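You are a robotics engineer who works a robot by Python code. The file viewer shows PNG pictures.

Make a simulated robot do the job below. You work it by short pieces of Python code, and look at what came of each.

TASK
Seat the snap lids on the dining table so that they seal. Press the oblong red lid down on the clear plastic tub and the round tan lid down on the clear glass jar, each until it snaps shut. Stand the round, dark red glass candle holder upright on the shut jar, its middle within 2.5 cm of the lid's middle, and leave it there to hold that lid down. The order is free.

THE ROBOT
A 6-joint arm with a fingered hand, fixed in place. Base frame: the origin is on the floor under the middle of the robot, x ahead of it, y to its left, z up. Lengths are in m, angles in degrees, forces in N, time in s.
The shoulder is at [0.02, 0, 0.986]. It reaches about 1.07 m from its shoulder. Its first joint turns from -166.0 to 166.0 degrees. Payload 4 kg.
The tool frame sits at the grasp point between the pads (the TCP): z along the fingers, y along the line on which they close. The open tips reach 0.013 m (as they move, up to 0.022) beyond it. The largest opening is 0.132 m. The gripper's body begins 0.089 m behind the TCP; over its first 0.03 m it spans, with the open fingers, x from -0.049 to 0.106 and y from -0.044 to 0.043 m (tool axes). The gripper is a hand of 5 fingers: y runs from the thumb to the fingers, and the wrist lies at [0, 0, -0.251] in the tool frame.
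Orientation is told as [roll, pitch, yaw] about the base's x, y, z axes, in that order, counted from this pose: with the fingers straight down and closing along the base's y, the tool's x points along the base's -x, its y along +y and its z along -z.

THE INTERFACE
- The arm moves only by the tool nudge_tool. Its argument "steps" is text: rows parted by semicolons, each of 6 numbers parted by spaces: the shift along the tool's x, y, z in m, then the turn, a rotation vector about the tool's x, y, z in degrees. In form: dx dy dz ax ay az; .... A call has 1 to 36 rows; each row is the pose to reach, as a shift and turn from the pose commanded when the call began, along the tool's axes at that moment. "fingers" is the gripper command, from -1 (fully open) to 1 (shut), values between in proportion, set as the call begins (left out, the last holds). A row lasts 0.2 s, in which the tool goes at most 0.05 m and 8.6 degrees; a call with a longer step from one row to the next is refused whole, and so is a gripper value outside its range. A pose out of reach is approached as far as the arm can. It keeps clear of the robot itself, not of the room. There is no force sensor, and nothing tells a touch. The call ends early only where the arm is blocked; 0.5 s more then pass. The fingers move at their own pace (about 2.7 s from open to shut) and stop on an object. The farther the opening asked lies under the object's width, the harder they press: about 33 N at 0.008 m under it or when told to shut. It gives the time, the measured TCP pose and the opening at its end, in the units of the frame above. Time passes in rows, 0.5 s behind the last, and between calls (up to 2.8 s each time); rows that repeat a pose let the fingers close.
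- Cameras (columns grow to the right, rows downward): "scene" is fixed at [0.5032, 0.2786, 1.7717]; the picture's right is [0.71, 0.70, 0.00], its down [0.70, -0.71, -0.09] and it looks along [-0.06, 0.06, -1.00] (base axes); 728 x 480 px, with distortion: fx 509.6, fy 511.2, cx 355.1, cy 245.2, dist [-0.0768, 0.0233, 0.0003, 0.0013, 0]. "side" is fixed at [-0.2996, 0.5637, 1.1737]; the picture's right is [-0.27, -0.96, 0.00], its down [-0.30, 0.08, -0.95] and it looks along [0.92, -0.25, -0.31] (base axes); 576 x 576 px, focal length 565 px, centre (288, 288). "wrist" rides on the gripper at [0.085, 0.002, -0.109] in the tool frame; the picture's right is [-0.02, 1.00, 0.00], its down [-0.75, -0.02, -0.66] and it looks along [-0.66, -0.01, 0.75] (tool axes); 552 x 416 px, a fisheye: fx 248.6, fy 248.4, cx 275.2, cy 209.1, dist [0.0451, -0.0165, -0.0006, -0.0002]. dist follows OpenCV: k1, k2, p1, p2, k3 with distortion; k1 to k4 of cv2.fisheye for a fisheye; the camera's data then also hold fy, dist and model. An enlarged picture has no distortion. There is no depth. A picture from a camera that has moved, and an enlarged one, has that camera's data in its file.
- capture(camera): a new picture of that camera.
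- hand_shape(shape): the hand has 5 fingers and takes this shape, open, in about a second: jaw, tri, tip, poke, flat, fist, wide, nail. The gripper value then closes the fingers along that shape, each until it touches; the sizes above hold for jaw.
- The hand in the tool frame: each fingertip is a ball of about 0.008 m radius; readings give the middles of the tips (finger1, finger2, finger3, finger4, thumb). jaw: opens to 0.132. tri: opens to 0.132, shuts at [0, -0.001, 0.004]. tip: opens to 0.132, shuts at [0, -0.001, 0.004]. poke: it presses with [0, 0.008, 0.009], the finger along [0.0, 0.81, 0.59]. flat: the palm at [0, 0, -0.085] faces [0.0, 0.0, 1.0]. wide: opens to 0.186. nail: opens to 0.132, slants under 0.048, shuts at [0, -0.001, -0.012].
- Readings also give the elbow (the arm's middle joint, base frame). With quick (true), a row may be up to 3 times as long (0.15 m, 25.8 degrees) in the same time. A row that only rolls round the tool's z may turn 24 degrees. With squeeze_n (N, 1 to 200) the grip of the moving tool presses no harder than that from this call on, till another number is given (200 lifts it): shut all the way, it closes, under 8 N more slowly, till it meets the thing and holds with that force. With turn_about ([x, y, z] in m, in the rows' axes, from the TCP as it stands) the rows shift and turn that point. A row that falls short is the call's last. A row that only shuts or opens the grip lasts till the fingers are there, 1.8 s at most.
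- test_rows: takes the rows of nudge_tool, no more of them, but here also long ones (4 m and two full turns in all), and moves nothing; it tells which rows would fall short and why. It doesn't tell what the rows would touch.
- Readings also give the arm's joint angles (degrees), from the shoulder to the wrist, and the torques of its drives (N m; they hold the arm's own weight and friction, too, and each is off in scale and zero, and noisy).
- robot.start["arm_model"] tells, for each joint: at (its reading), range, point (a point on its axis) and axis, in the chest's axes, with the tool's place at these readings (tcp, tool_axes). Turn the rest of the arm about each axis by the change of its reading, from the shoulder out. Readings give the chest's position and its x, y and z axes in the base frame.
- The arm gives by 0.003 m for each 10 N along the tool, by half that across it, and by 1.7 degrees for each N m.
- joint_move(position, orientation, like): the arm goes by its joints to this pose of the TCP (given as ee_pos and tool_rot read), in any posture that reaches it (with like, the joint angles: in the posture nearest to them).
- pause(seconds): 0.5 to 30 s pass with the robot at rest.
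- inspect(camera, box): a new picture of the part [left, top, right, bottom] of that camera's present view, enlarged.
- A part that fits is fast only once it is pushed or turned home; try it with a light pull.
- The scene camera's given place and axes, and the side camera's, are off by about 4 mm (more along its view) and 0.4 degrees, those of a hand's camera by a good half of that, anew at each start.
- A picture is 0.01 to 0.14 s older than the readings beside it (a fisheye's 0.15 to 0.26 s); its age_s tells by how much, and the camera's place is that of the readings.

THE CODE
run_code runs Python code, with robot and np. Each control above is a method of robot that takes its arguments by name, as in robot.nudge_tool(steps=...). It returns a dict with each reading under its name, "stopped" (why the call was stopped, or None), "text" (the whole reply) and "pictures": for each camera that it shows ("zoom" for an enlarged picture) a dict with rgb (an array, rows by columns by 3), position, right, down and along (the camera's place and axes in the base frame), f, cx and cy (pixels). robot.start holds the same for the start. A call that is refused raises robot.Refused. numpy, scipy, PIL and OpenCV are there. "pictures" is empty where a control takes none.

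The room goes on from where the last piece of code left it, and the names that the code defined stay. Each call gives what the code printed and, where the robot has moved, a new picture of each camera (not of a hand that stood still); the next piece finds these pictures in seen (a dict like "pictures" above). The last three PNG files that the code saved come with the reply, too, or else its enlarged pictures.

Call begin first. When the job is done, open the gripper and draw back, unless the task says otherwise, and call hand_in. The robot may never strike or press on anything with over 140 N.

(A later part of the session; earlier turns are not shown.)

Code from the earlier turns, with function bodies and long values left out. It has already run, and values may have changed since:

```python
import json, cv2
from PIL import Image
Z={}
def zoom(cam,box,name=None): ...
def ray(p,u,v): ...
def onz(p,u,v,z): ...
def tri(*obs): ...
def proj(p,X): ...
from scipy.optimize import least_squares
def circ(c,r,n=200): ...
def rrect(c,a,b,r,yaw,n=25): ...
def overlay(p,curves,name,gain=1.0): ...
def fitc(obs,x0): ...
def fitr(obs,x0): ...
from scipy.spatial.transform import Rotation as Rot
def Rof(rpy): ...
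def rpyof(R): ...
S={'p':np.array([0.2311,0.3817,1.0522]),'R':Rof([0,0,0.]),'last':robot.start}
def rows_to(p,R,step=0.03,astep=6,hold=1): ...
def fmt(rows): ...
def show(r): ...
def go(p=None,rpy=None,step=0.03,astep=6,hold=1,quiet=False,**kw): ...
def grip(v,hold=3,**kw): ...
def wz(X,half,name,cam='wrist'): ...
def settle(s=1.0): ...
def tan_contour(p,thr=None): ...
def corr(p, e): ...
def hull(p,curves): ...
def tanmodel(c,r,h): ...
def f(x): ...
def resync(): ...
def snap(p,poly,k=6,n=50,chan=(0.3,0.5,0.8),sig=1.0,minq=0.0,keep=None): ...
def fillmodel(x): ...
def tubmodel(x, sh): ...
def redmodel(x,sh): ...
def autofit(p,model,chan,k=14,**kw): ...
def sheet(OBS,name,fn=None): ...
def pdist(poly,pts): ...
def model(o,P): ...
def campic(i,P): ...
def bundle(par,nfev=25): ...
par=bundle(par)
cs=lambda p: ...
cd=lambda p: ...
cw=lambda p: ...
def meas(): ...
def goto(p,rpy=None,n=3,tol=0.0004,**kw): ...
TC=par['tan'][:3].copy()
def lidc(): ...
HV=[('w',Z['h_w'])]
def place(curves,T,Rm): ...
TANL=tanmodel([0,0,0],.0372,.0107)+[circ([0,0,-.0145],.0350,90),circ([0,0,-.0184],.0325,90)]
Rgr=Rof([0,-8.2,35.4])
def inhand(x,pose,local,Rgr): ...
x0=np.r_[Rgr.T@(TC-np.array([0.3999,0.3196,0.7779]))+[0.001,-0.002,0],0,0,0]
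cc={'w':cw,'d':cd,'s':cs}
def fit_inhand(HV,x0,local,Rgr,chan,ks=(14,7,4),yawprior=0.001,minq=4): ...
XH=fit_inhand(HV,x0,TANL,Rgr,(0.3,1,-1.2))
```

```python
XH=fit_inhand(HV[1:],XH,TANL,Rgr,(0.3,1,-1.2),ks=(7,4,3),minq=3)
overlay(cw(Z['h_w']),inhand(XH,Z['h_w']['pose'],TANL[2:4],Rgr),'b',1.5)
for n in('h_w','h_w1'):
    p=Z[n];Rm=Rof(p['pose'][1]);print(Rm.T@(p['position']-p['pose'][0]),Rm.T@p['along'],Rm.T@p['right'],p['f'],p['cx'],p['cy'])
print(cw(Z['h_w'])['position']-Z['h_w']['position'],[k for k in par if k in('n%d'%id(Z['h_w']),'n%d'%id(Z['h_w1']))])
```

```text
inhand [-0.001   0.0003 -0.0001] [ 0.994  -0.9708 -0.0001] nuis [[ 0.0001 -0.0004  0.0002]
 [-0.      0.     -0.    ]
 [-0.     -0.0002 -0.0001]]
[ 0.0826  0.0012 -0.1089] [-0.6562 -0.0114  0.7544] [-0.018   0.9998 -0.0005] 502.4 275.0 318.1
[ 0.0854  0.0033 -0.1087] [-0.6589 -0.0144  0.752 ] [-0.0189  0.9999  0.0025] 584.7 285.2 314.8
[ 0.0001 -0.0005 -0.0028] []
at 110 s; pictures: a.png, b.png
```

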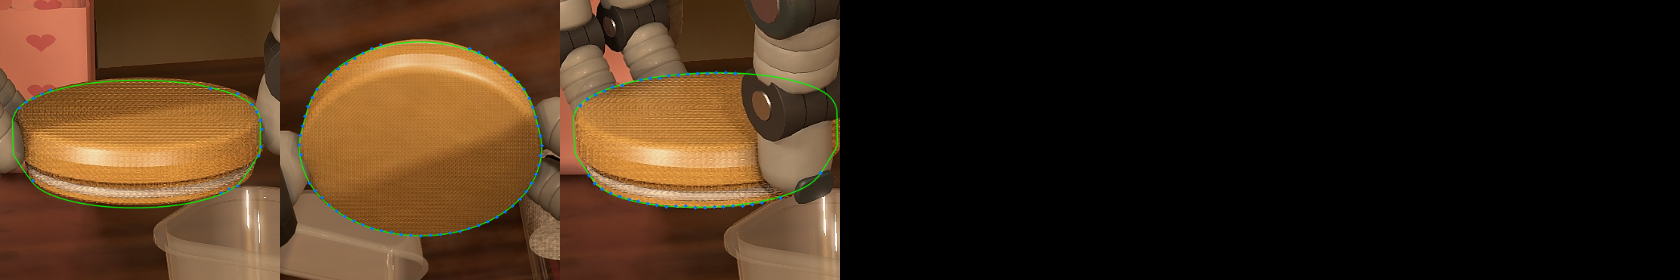

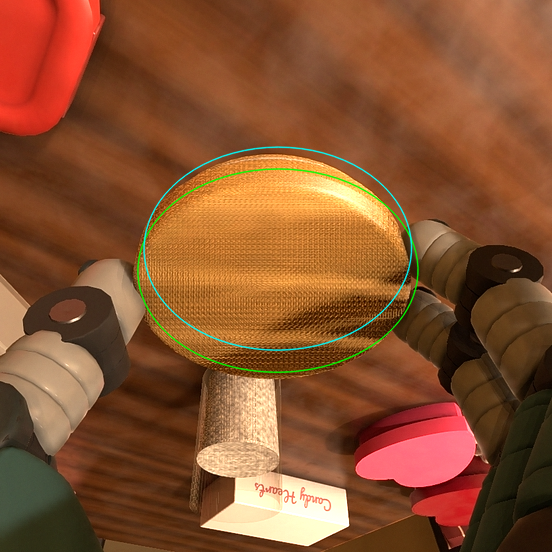

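```python
W=[p for k,p in Z.items() if 'pose' in p and abs(p['age_s']-0.21)<0.06 and k not in('w_tan1',)]
def camR(p):
    A=np.stack([p['right'],p['down'],p['along']],1);U,_,Vt=np.linalg.svd(A);return U@Vt
Rtc=Rot.from_matrix([Rof(p['pose'][1]).T@camR(p) for p in W]).mean().as_matrix()
offs=np.array([(camR(p)@Rtc.T).T@(p['position']-p['pose'][0]) for p in W])
ptc=offs.mean(0)
print(len(W),ptc,offs.std(0));print(Rtc)
print(np.std([Rot.from_matrix(Rtc.T@Rof(p['pose'][1]).T@camR(p)).as_rotvec(degrees=True) for p in W],0))
def campose(p):
    R=camR(p)@Rtc.T;return np.array(p['position'])-R@ptc,R
for k,p in Z.items():
    if any(p is q for q in W):
        print(k,campose(p)[0],p['pose'][0],rpyof(campose(p)[1]).round(2),p['pose'][1])
c=robot.capture(camera='wrist');print(c.keys())
```

```text
24 [ 0.0849  0.0019 -0.109 ] [0.0009 0.0008 0.0008]
[[-0.0208 -0.7527 -0.6581]
 [ 0.9998 -0.0155 -0.0138]
 [ 0.0002 -0.6582  0.7528]]
[0.0772 0.0729 0.0875]
w_tan2 [0.4076 0.3185 0.8299] [0.4078 0.3175 0.8291] [ 0.1   0.11 -0.07] [0.  0.  0.1]
w_tan3 [0.4075 0.3183 0.8302] [0.4077 0.3174 0.8295] [ 0.12  0.08 -0.06] [0.  0.  0.1]
v0 [0.406  0.3174 0.9296] [0.4077 0.3173 0.9312] [ 0.12 -0.04  0.03] [0.  0.  0.1]
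v1 [0.3508 0.3185 0.8624] [0.3521 0.3174 0.8618] [-0.04 -0.07  0.05] [0.  0.  0.1]
v2 [0.4077 0.3195 0.8605] [0.4064 0.3195 0.8614] [ 0.15 -0.27 59.8 ] [ 0.2 -0.2 59.7]
v3 [0.4084 0.3178 0.8493] [0.4074 0.3176 0.8493] [  0.03  -0.05 120.03] [  0.   -0.1 119.9]
v4 [0.408  0.3184 0.8606] [0.408  0.3184 0.8593] [  0.08  -0.02 -49.85] [  0.1  -0.1 -49.9]
v5 [0.441  0.3689 0.8609] [0.44   0.3694 0.8605] [-0.07 -0.   -0.23] [ 0.   0.  -0.2]
j0 [0.6543 0.4622 0.9595] [0.6537 0.4627 0.9603] [-0.08 -0.06 -0.24] [ 0.   0.  -0.2]
j1 [0.5875 0.4623 0.9492] [0.586  0.4627 0.9483] [-0.09 -0.03 -0.26] [ 0.   0.  -0.2]
j2 [0.6532 0.4641 0.9588] [0.6531 0.4637 0.9598] [ 0.05  0.02 69.89] [ 0.  -0.1 69.9]
j3 [0.6534 0.4639 0.959 ] [0.6523 0.4639 0.9584] [  0.05  -0.23 -44.81] [  0.1  -0.1 -44.8]
t0 [0.6603 0.3084 0.9504] [0.6617 0.3082 0.95  ] [ -0.15   0.2  -42.2 ] [ -0.1   0.2 -42.2]
t1 [0.6864 0.307  0.8991] [0.6863 0.3063 0.8991] [ -0.13   0.18 -42.15] [ -0.1   0.2 -42.2]
t2 [0.6884 0.3056 0.9005] [0.6867 0.3058 0.9015] [ 0.17  0.21 47.7 ] [ 0.1  0.2 47.8]
t3 [0.6874 0.3055 0.8726] [0.6871 0.3052 0.8709] [ 0.1   0.14 47.69] [ 0.1  0.2 47.8]
r0 [0.4603 0.1618 0.8733] [0.4595 0.162  0.8735] [ 0.11  0.15 90.07] [ 0.2  0.2 90.1]
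r1 [0.4601 0.1618 0.8715] [0.4607 0.1616 0.8708] [-0.08  0.15 -0.21] [ 0.   0.1 -0.2]
r2 [0.4408 0.1635 0.8716] [0.441  0.1624 0.8721] [ -0.15 -24.96  -0.34] [ -0.2 -24.9  -0.3]
v6 [0.4029 0.3189 0.8734] [0.4026 0.3192 0.8746] [ -0.17 -24.92  -0.21] [ -0.2 -24.9  -0.3]
v7 [0.4013 0.3212 0.872 ] [0.4013 0.3211 0.872 ] [ 0.07 19.91 -0.  ] [ 0.  20.  -0.1]
a0 [0.3991 0.3188 0.7775] [0.3999 0.3196 0.7779] [ 0.09 -8.07 35.52] [ 0.  -8.2 35.4]
h_w [0.3977 0.319  0.9381] [0.3958 0.3181 0.9381] [ 0.02 -8.06 35.56] [ 0.  -8.2 35.4]
h_w1 [0.4218 0.4008 0.9615] [0.4218 0.3994 0.9618] [  0.15  -7.96 -14.09] [  0.3  -7.9 -14.2]
dict_keys(['stopped', 'text', 'taken', 'pictures'])
at 110 s; pictures: none, as the robot has not moved
```

```python
for n in('h_w','h_w1'):
    a,R=campose(Z[n]);Z[n]['pose']=(a,rpyof(R))
XH=fit_inhand(HV,np.r_[-0.001,-0.001,-0.0005,0,0,0],TANL,Rgr,(0.3,1,-1.2),ks=(12,7,5,4),minq=3)
overlay(cw(Z['h_w']),inhand(XH,Z['h_w']['pose'],TANL[2:4],Rgr),'b',1.5)
overlay(cd(Z['h_d0']),inhand(XH,Z['h_d0']['pose'],TANL[2:],Rgr),'c')
```

```text
inhand [-0.0011 -0.001  -0.0006] [ 0.9235 -0.9458 -0.0014] nuis [[-0.      0.      0.0001]
 [ 0.0002  0.0002  0.0003]
 [ 0.     -0.     -0.0002]
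 [-0.0007  0.0002 -0.    ]]
at 110 s; pictures: a.png, b.png, c.png
```

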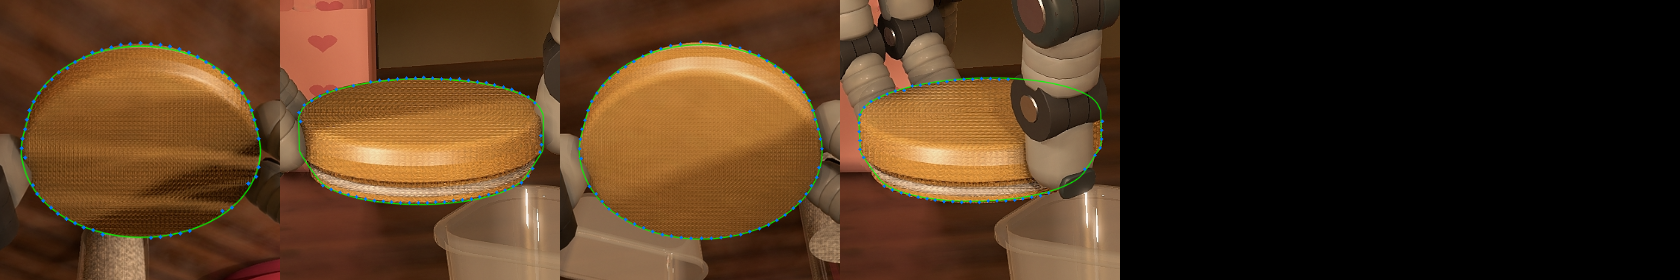

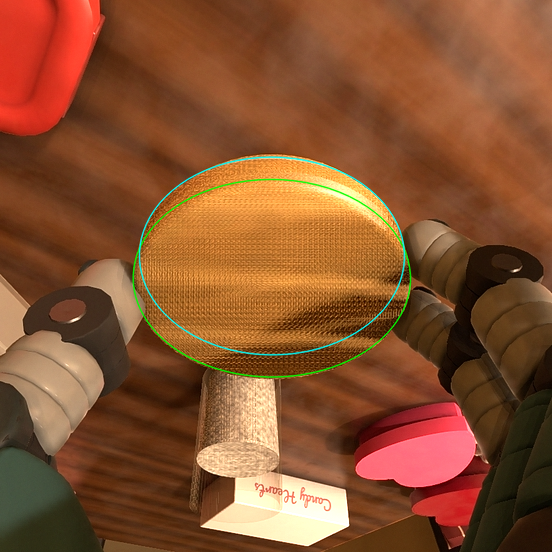

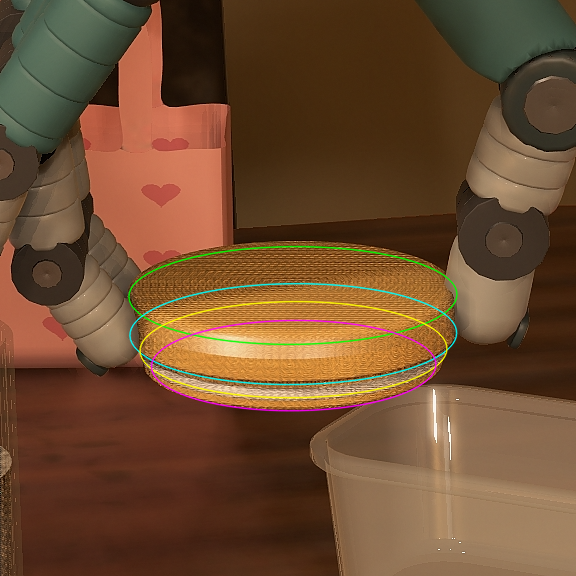

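```python
JC=np.array([0.6673,0.4661]);ZR=0.884
Rz=lambda a:Rot.from_euler('z',a,degrees=True).as_matrix()
RJ=Rz(-35.4)@Rot.from_rotvec(XH[3:6]).as_matrix().T@Rgr
print(rpyof(RJ))
def tcp_for(top,R,X): return np.array(top)-R@X[:3]
go([0.50,0.42,0.96],RJ)
P=tcp_for([JC[0],JC[1],ZR+0.0184+0.025],RJ,XH)
d_,rv_,n_=rows_to(P,RJ);print(robot.test_rows(steps=fmt([np.r_[d_,rv_]]))['text'])
go([0.60,0.45,0.945],RJ)
go(P,RJ,step=0.015)
settle()
def look_jar(tag):
    pw=wz(np.r_[JC,0.87],100,tag+'w');a,R=campose(pw);pw['pose']=(a,rpyof(R))
    pd_=wz(np.r_[JC,0.885],48,tag+'d',cam='side')
    lid=a+R@XH[:3];pm,Rm=meas()
    print('lid top by cam',lid,'by ee',pm+Rm@XH[:3],'by cmd',S['p']+S['R']@XH[:3],'tilt',np.degrees(Rot.from_matrix(R@Rgr.T@Rot.from_rotvec(XH[3:6]).as_matrix()).as_matrix()[:2,2]))
    F=par['fill']
    overlay(cw(pw),[inhand(XH,pw['pose'],TANL[2:3],Rgr)[0],circ(np.r_[JC,ZR],.0372),circ(np.r_[JC,F[2]],F[3]),circ(np.r_[JC,F[4]],F[5])],'a',1.4)
    overlay(cd(pd_),inhand(XH,pw['pose'],[TANL[2],TANL[5]],Rgr)+[circ(np.r_[JC,ZR],.0372),circ(np.r_[JC,F[2]],F[3])],'b',1.4)
    Image.fromarray(np.clip(pd_['rgb']*1.5,0,255).astype(np.uint8)).save('c.png')
look_jar('L1')
```

```text
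[-0.2064 -6.8941  0.0286]
t 112.4 pos [0.5025, 0.4208, 0.9609] rot [-0.2, -6.6, -0.3] w 0.0672 err [2.5 0.8 0.9] stop None
every row is in reach
fingertips at the last pose, as now bent (base frame): [[0.634, 0.546, 0.92], [0.657, 0.507, 0.922], [0.681, 0.507, 0.924], [0.704, 0.547, 0.929], [0.669, 0.421, 0.925]]
t 113.6 pos [0.6018, 0.4478, 0.9468] rot [-0.3, -6.6, -0.5] w 0.0671 err [ 1.8 -2.2  1.8] stop None
t 115.4 pos [0.667, 0.4672, 0.9255] rot [-0.1, -6.6, -0.3] w 0.0671 err [ 0.8  0.1 -1.1] stop None
lid top by cam [0.6665 0.4669 0.9262] by ee [0.6681 0.4662 0.9262] by cmd [0.6673 0.4661 0.9274] tilt [ 0.2221 -0.329 ]
at 116 s; pictures: scene, wrist, side, a.png, b.png, c.png
```

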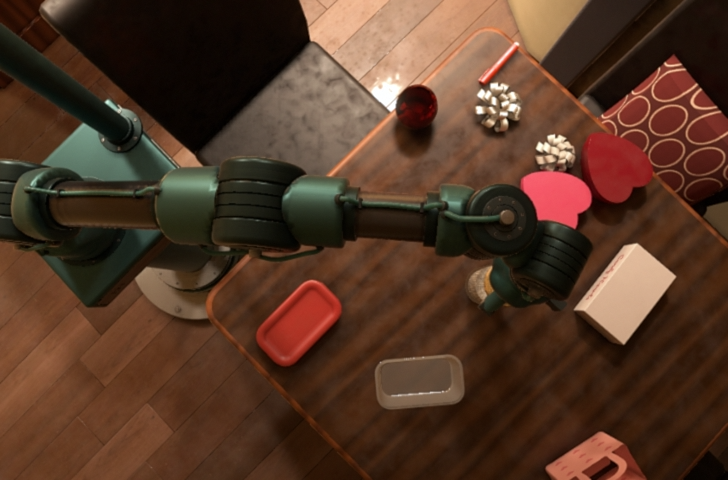

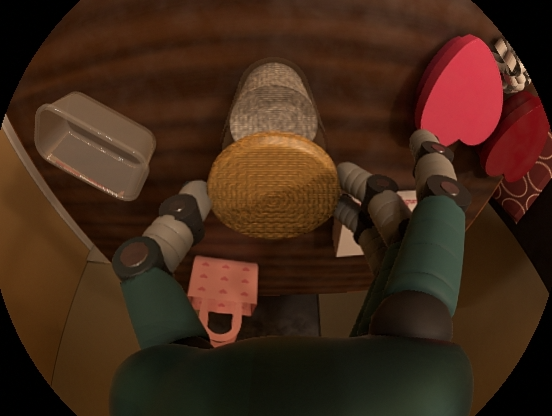

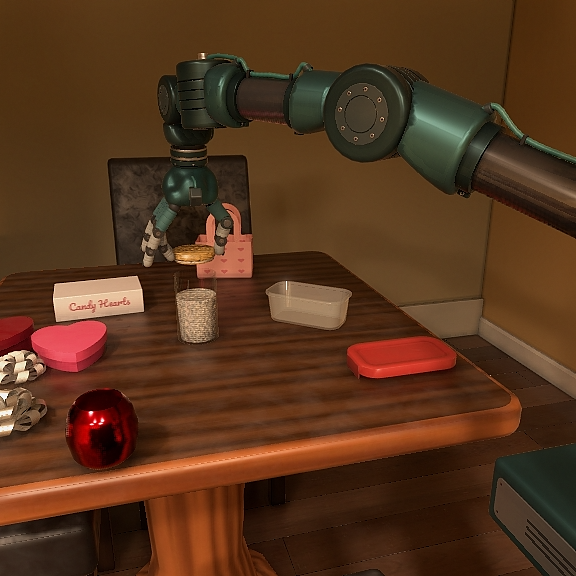

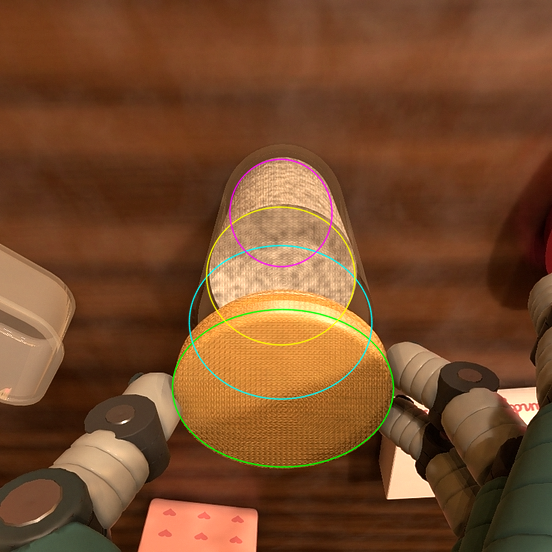

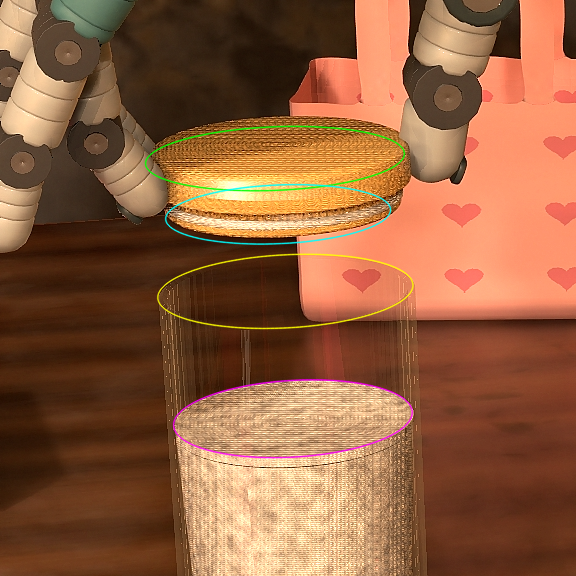

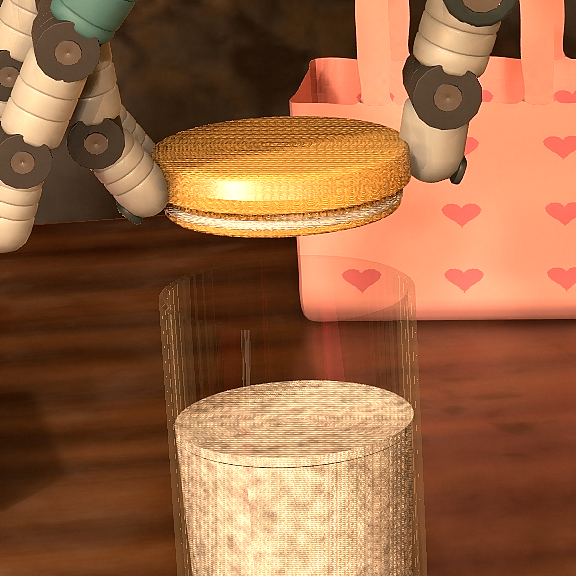

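```python
def true_lid(tag):
    pw,pd_=Z[tag+'w'],Z[tag+'d'];F=par['fill'];e=np.zeros(3)
    for k in(10,5,4):
        L=lambda e:hull(cd(pd_),[a+e for a in inhand(XH,pw['pose'],TANL,Rgr)])
        Jw=lambda e:hull(cw(pw),[a-e for a in fillmodel(F)])
        Jt=lambda e:proj(cw(pw),circ(F[:3]-e,F[3]))
        p1=snap(pd_,L(e),k,70,chan=(0.3,1,-1.2),minq=3)
        lidtop=hull(cw(pw),inhand(XH,pw['pose'],TANL,Rgr))
        out=lambda q,n:cv2.pointPolygonTest(lidtop.astype(np.float32),tuple(map(float,q)),True)<-8
        p2=snap(pw,Jw(e),min(k,4),90,chan=(.3,.5,.8),minq=5,keep=out)
        s=least_squares(lambda e:np.r_[pdist(L(e),p1)/1.5,pdist(Jw(e),p2)/.5,e/.002],e,loss='cauchy',x_scale=.001);e=s.x
    a,R=campose(pw);top=a+R@XH[:3]+e
    print('true lid top',top,'minus jar',(top[:2]-F[:2])*1000,'e',e*1000,len(p1),len(p2))
    return top
true_lid('L1')
go(S['p']+[0,0,-0.020],step=0.005);settle()
look_jar('L2');true_lid('L2')
print(S['last']['joint torques'])
```

```text
true lid top [0.6671 0.4657 0.9279] minus jar [-0.2623 -0.3657] e [ 0.6533 -1.2026  1.6707] 54 61
t 117.8 pos [0.6673, 0.466, 0.9073] rot [0.0, -6.6, -0.3] w 0.0671 err [ 1.1 -1.1  0.7] stop None
lid top by cam [0.6688 0.4651 0.9089] by ee [0.6687 0.4651 0.9085] by cmd [0.6673 0.4661 0.9074] tilt [ 0.2216 -0.2185]
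true lid top [0.6687 0.4656 0.9092] minus jar [ 1.2657 -0.4762] e [-0.1222  0.5003  0.2557] 52 57
[0.24, -36.54, 0.99, -9.68, 0.1, -0.13, 0.15]
at 119 s; pictures: scene, wrist, side, a.png, b.png, c.png
```

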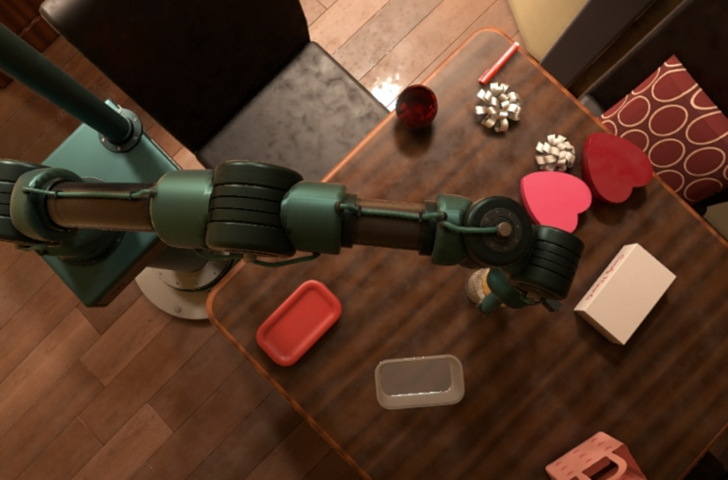

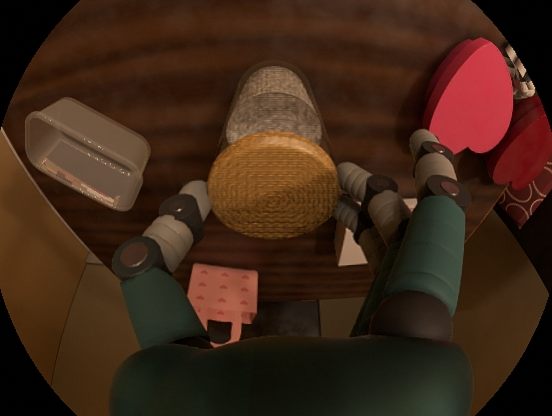

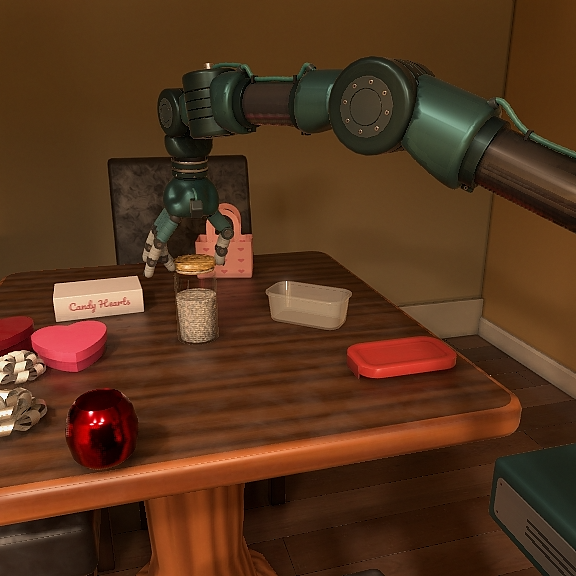

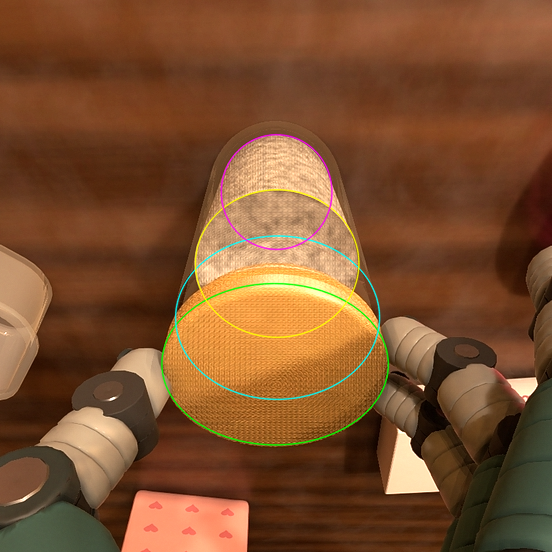

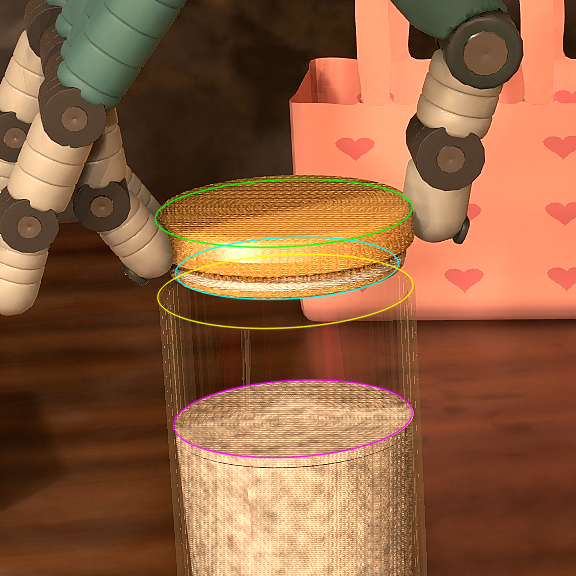

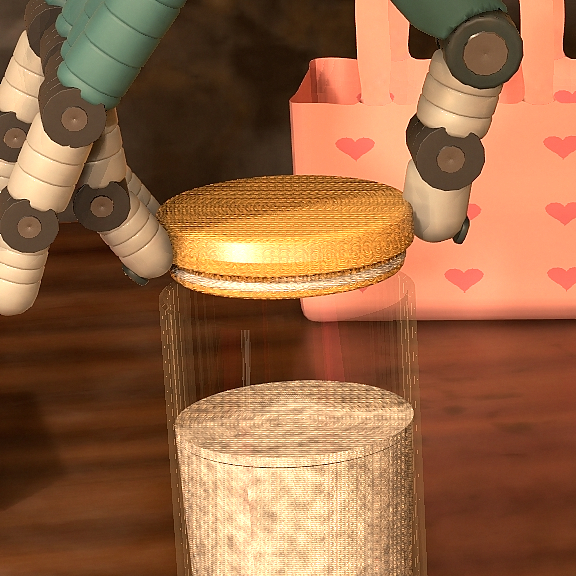

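```python
go(S['p']+[-0.0013,0.0002,-0.005],step=0.002);settle()
look_jar('L3');t=true_lid('L3')
print(S['last']['joint torques'])
```

```text
t 119.6 pos [0.6669, 0.4669, 0.9024] rot [0.0, -6.7, -0.3] w 0.0671 err [ 2.  -0.4  0.8] stop None
lid top by cam [0.6692 0.4654 0.9019] by ee [0.668  0.4659 0.9028] by cmd [0.666  0.4663 0.9024] tilt [ 0.302  -0.2579]
true lid top [0.6688 0.4658 0.9027] minus jar [ 1.419  -0.3082] e [-0.4316  0.403   0.8505] 54 56
[0.44, -36.61, 0.95, -9.76, 0.09, -0.12, 0.13]
at 121 s; pictures: scene, wrist, side, a.png, b.png, c.png
```

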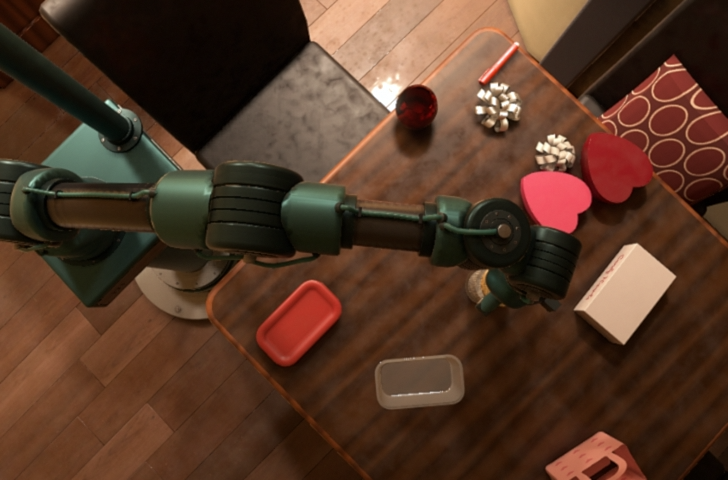

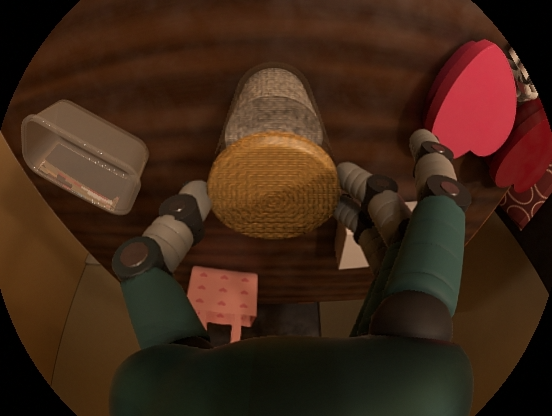

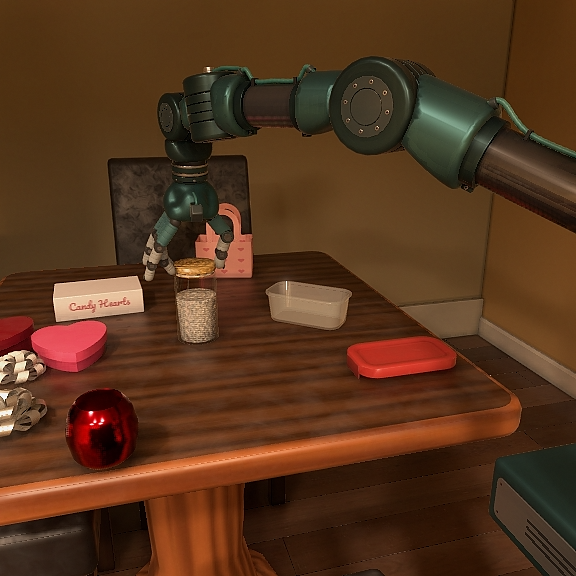

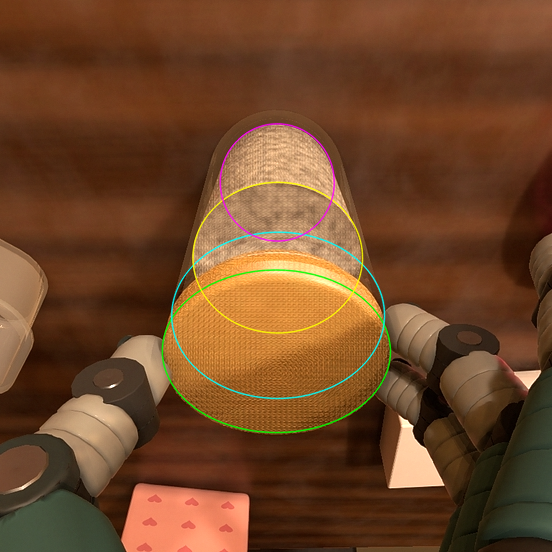

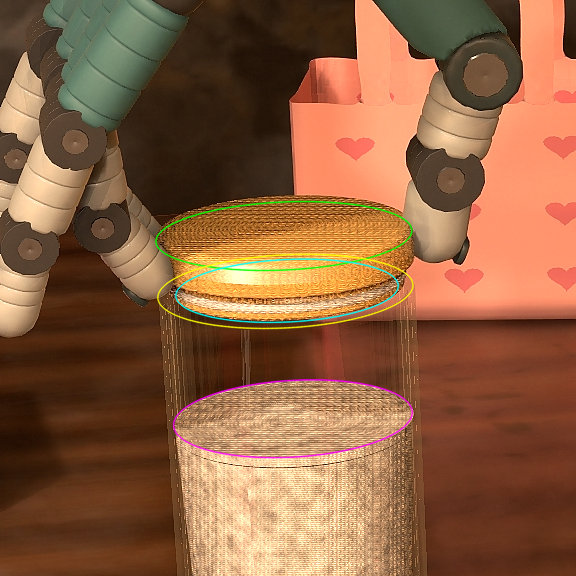

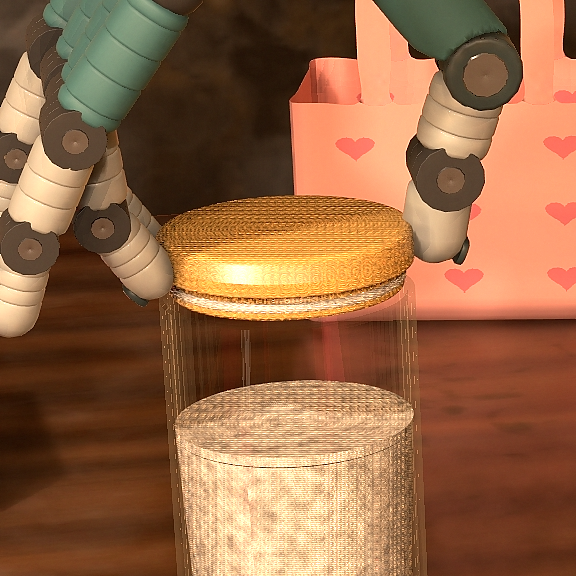

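```python
go(S['p']+[-0.0014,0.0001,-0.0005],step=0.002)
go(S['p']+[0,0,-0.0035],step=0.001);settle()
look_jar('L4');t=true_lid('L4')
print(S['last']['joint torques'])
```

```text
t 121.1 pos [0.6647, 0.4675, 0.9013] rot [0.0, -6.7, -0.3] w 0.0671 err [1.2 0.1 0.2] stop None
t 122.2 pos [0.6654, 0.4662, 0.8976] rot [0.0, -6.7, -0.3] w 0.0671 err [ 1.9 -1.2 -0. ] stop None
lid top by cam [0.6673 0.4643 0.9001] by ee [0.6665 0.4652 0.8984] by cmd [0.6646 0.4664 0.8984] tilt [ 0.2516 -0.2135]
true lid top [0.6667 0.4652 0.8991] minus jar [-0.6913 -0.8629] e [-0.6202  0.9339 -0.9611] 56 53
[0.28, -36.39, 0.98, -9.53, 0.1, -0.13, 0.14]
at 123 s; pictures: scene, wrist, side, a.png, b.png, c.png
```

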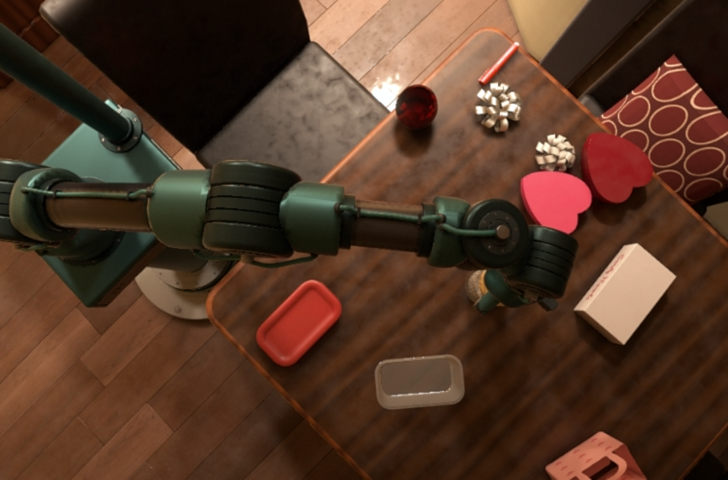

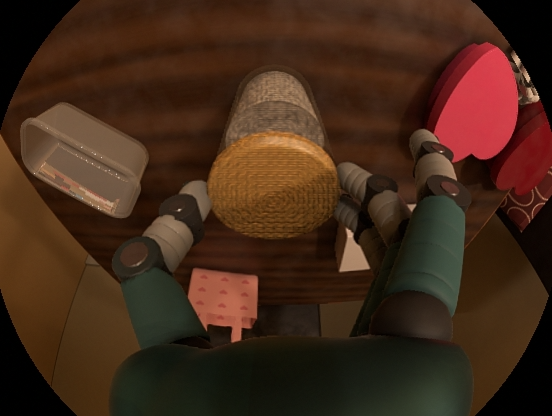

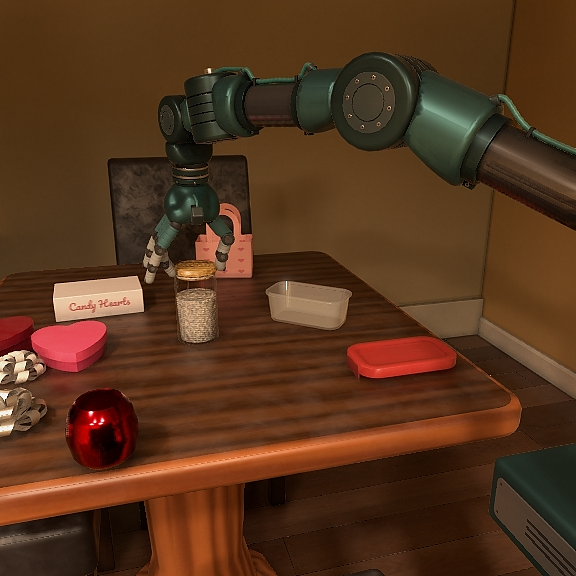

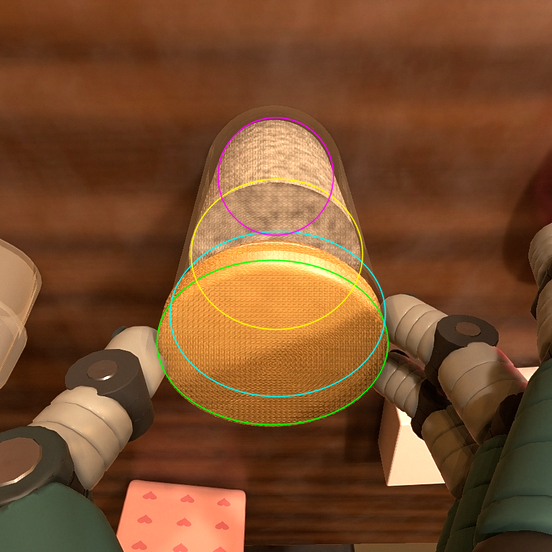

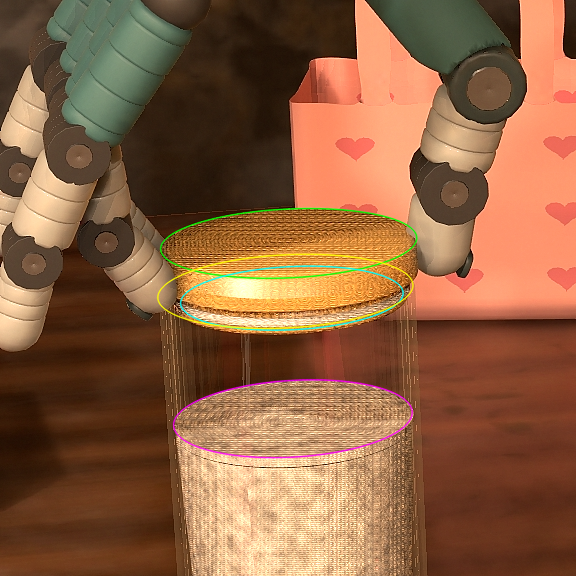

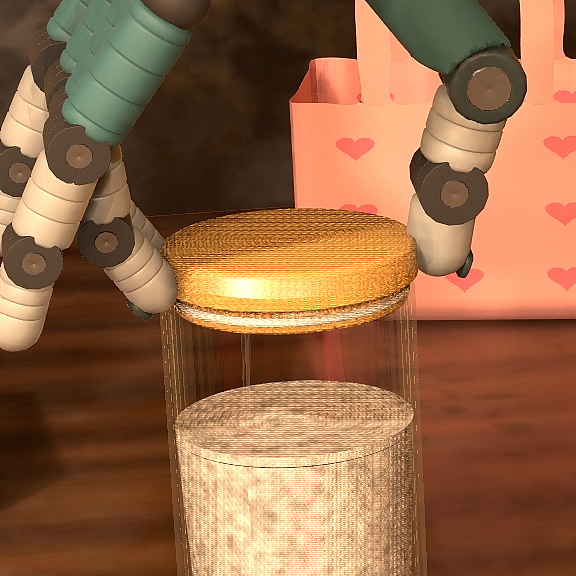

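```python
go(S['p']+[0.0004,0.0008,-0.001],step=0.001);print(S['last']['joint torques'])
go(S['p']+[0,0,-0.0015],step=0.001);settle();print(S['last']['joint torques'])
look_jar('L5');t=true_lid('L5')
```

```text
t 123.9 pos [0.6655, 0.4676, 0.8973] rot [0.0, -6.6, -0.3] w 0.0671 err [ 1.6 -0.6  0.7] stop None
[0.35, -36.84, 0.95, -9.54, 0.03, -0.23, 0.16]
t 124.6 pos [0.6671, 0.4671, 0.8973] rot [0.0, -6.7, -0.3] w 0.0671 err [ 3.2 -1.1  2.2] stop None
[0.27, -36.61, 0.95, -9.58, 0.09, -0.13, 0.13]
lid top by cam [0.6692 0.4661 0.8967] by ee [0.6682 0.4661 0.898 ] by cmd [0.665  0.4672 0.8959] tilt [ 0.28   -0.3543]
true lid top [0.6681 0.4664 0.8978] minus jar [0.7326 0.2999] e [-1.0482  0.3456  1.0722] 57 54
at 126 s; pictures: scene, wrist, side, a.png, b.png, c.png
```

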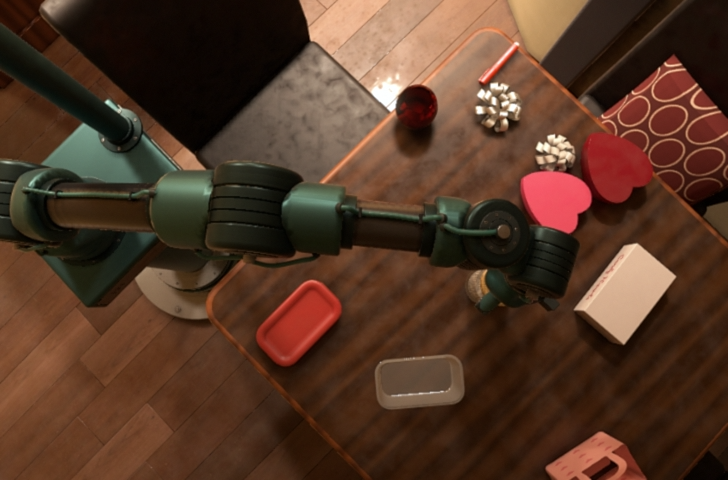

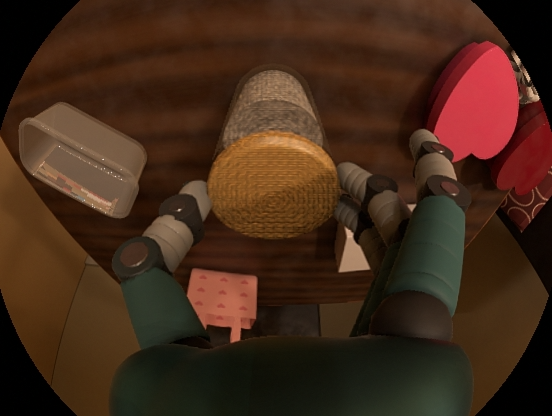

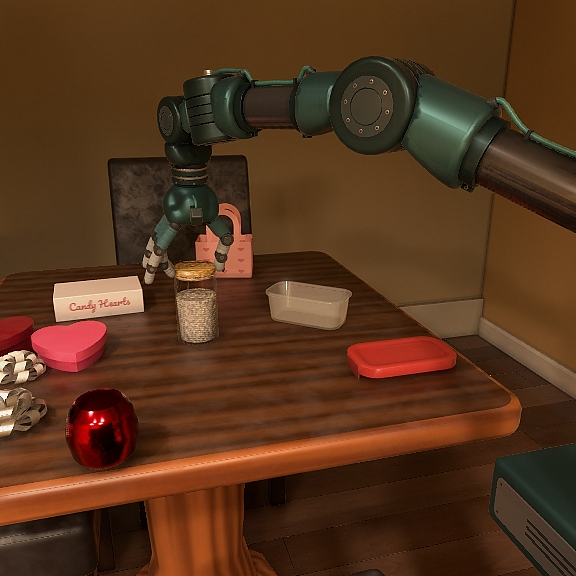

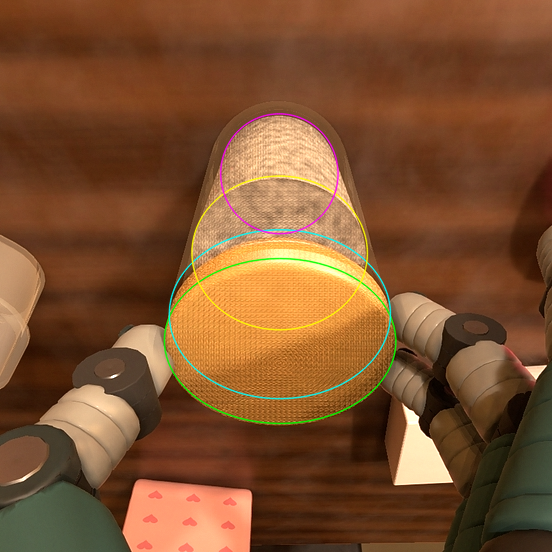

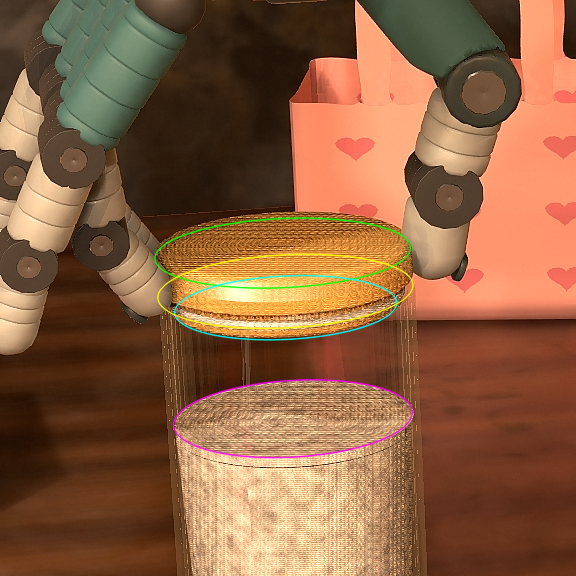

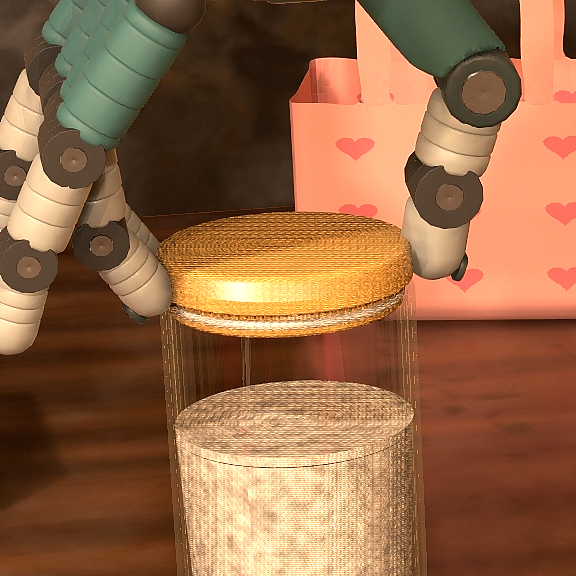

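```python
go(S['p']+[-0.0003,0,-0.002],step=0.001);settle();print(S['last']['joint torques'])
look_jar('L6');t=true_lid('L6')
grip(-0.25,hold=6)
grip(-0.6,hold=4)
settle()
p=wz(np.r_[JC,0.885],48,'L7d',cam='side')
Image.fromarray(np.clip(p['rgb']*1.5,0,255).astype(np.uint8)).save('d.png')
```

```text
t 126.6 pos [0.665, 0.468, 0.8942] rot [0.0, -6.7, -0.3] w 0.0671 err [ 1.4 -0.2  1.1] stop None
[0.41, -36.31, 1.05, -9.35, 0.08, -0.11, 0.13]
lid top by cam [0.6668 0.4675 0.8939] by ee [0.666  0.4669 0.895 ] by cmd [0.6647 0.4672 0.8939] tilt [ 0.1151 -0.2873]
true lid top [0.6665 0.4667 0.8945] minus jar [-0.8906  0.6155] e [-0.2593 -0.8088  0.6251] 54 52
grip -0.25 w 0.0829 [[0.0351, 0.0977, -0.0085], [0.0118, 0.0487, 0.0045], [-0.0121, 0.0488, 0.005], [-0.0347, 0.1029, -0.0115], [0.0002, -0.0525, 0.0025]] None
grip -0.6 w 0.1054 [[0.035, 0.1027, -0.0114], [0.0119, 0.0601, 0.0061], [-0.0122, 0.061, 0.0067], [-0.0347, 0.1029, -0.0115], [0.0003, -0.0629, 0.0033]] None
at 133 s; pictures: scene, wrist, side, c.png, L7d.png, d.png
```

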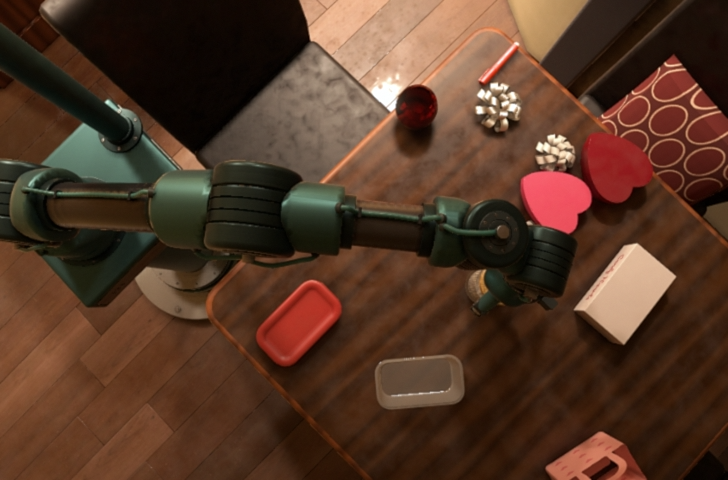

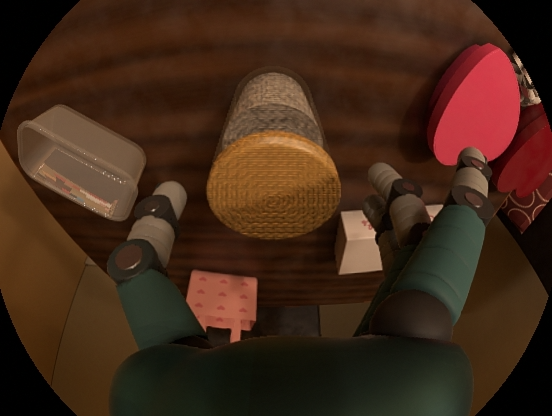

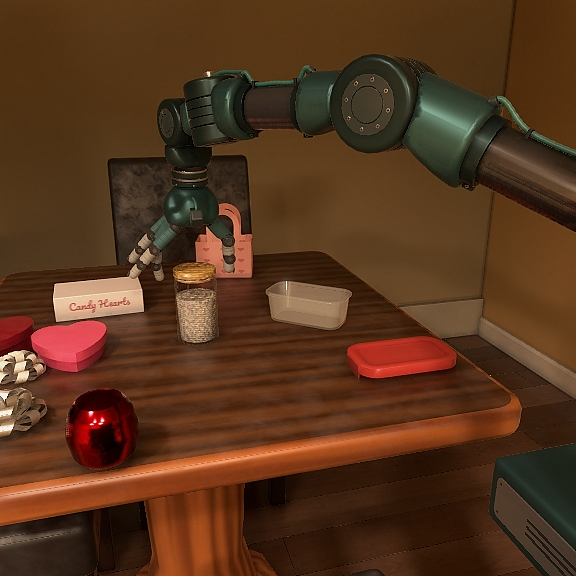

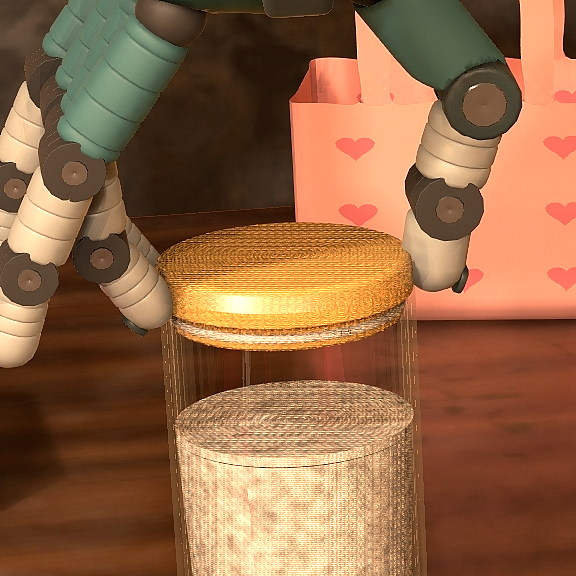

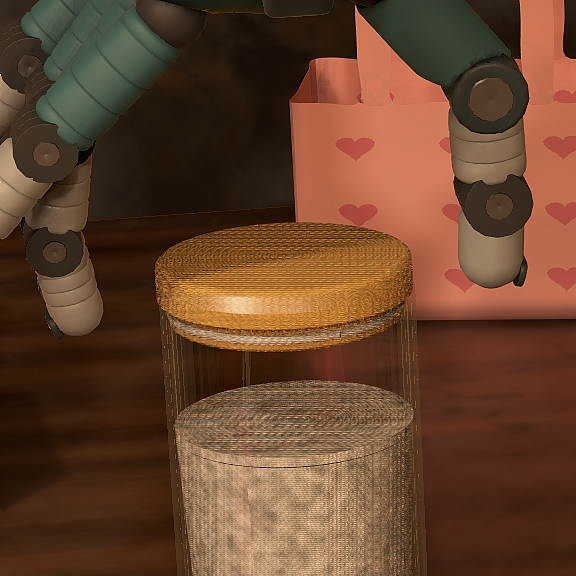

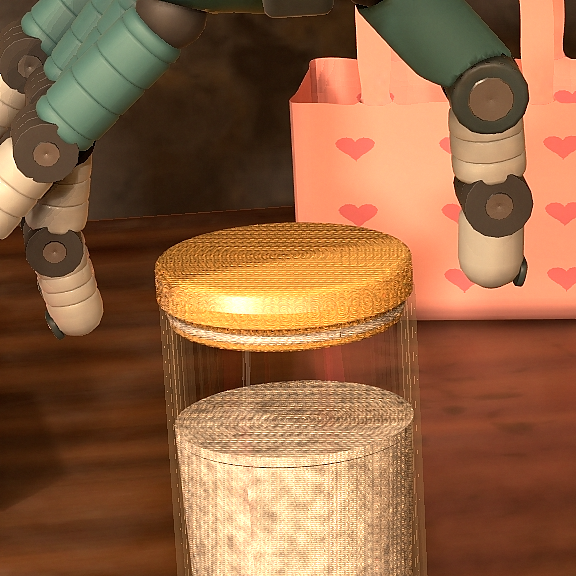

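```python
go(S['p']+[0,0,0.03],step=0.01)
go([0.60,0.44,0.97],[0,-8,0])
ims=[]
for sh in('poke','fist'):
    r=robot.hand_shape(shape=sh);S['last']=r;settle()
    print(sh,S['last']['fingertips'],S['last']['width'])
    p=wz(meas()[0]+[0,0,.04],60,'sh_'+sh,cam='side')
p=zoom('side',[150,230,246,326],'J0')
```

```text
t 134.2 pos [0.6659, 0.4676, 0.9253] rot [0.1, -6.7, -0.3] w 0.1054 err [ 2.3 -0.6  2.2] stop None
t 135.2 pos [0.6025, 0.4391, 0.9686] rot [0.3, -7.7, -0.2] w 0.1054 err [ 2.5 -0.9 -1.4] stop None
poke [[0.0344, 0.0102, -0.0321], [0.0118, 0.0197, -0.0169], [-0.0122, 0.0216, -0.0174], [-0.0355, 0.0115, -0.0342], [0.0009, 0.025, -0.0165]] 0.0
fist [[0.0353, -0.0327, -0.1053], [0.0115, -0.0403, -0.0447], [-0.0121, -0.0401, -0.0444], [-0.0354, -0.0311, -0.1092], [-0.0005, 0.0046, -0.0062]] 0.0
at 140 s; pictures: scene, wrist, side, sh_poke.png, sh_fist.png, J0.png
```

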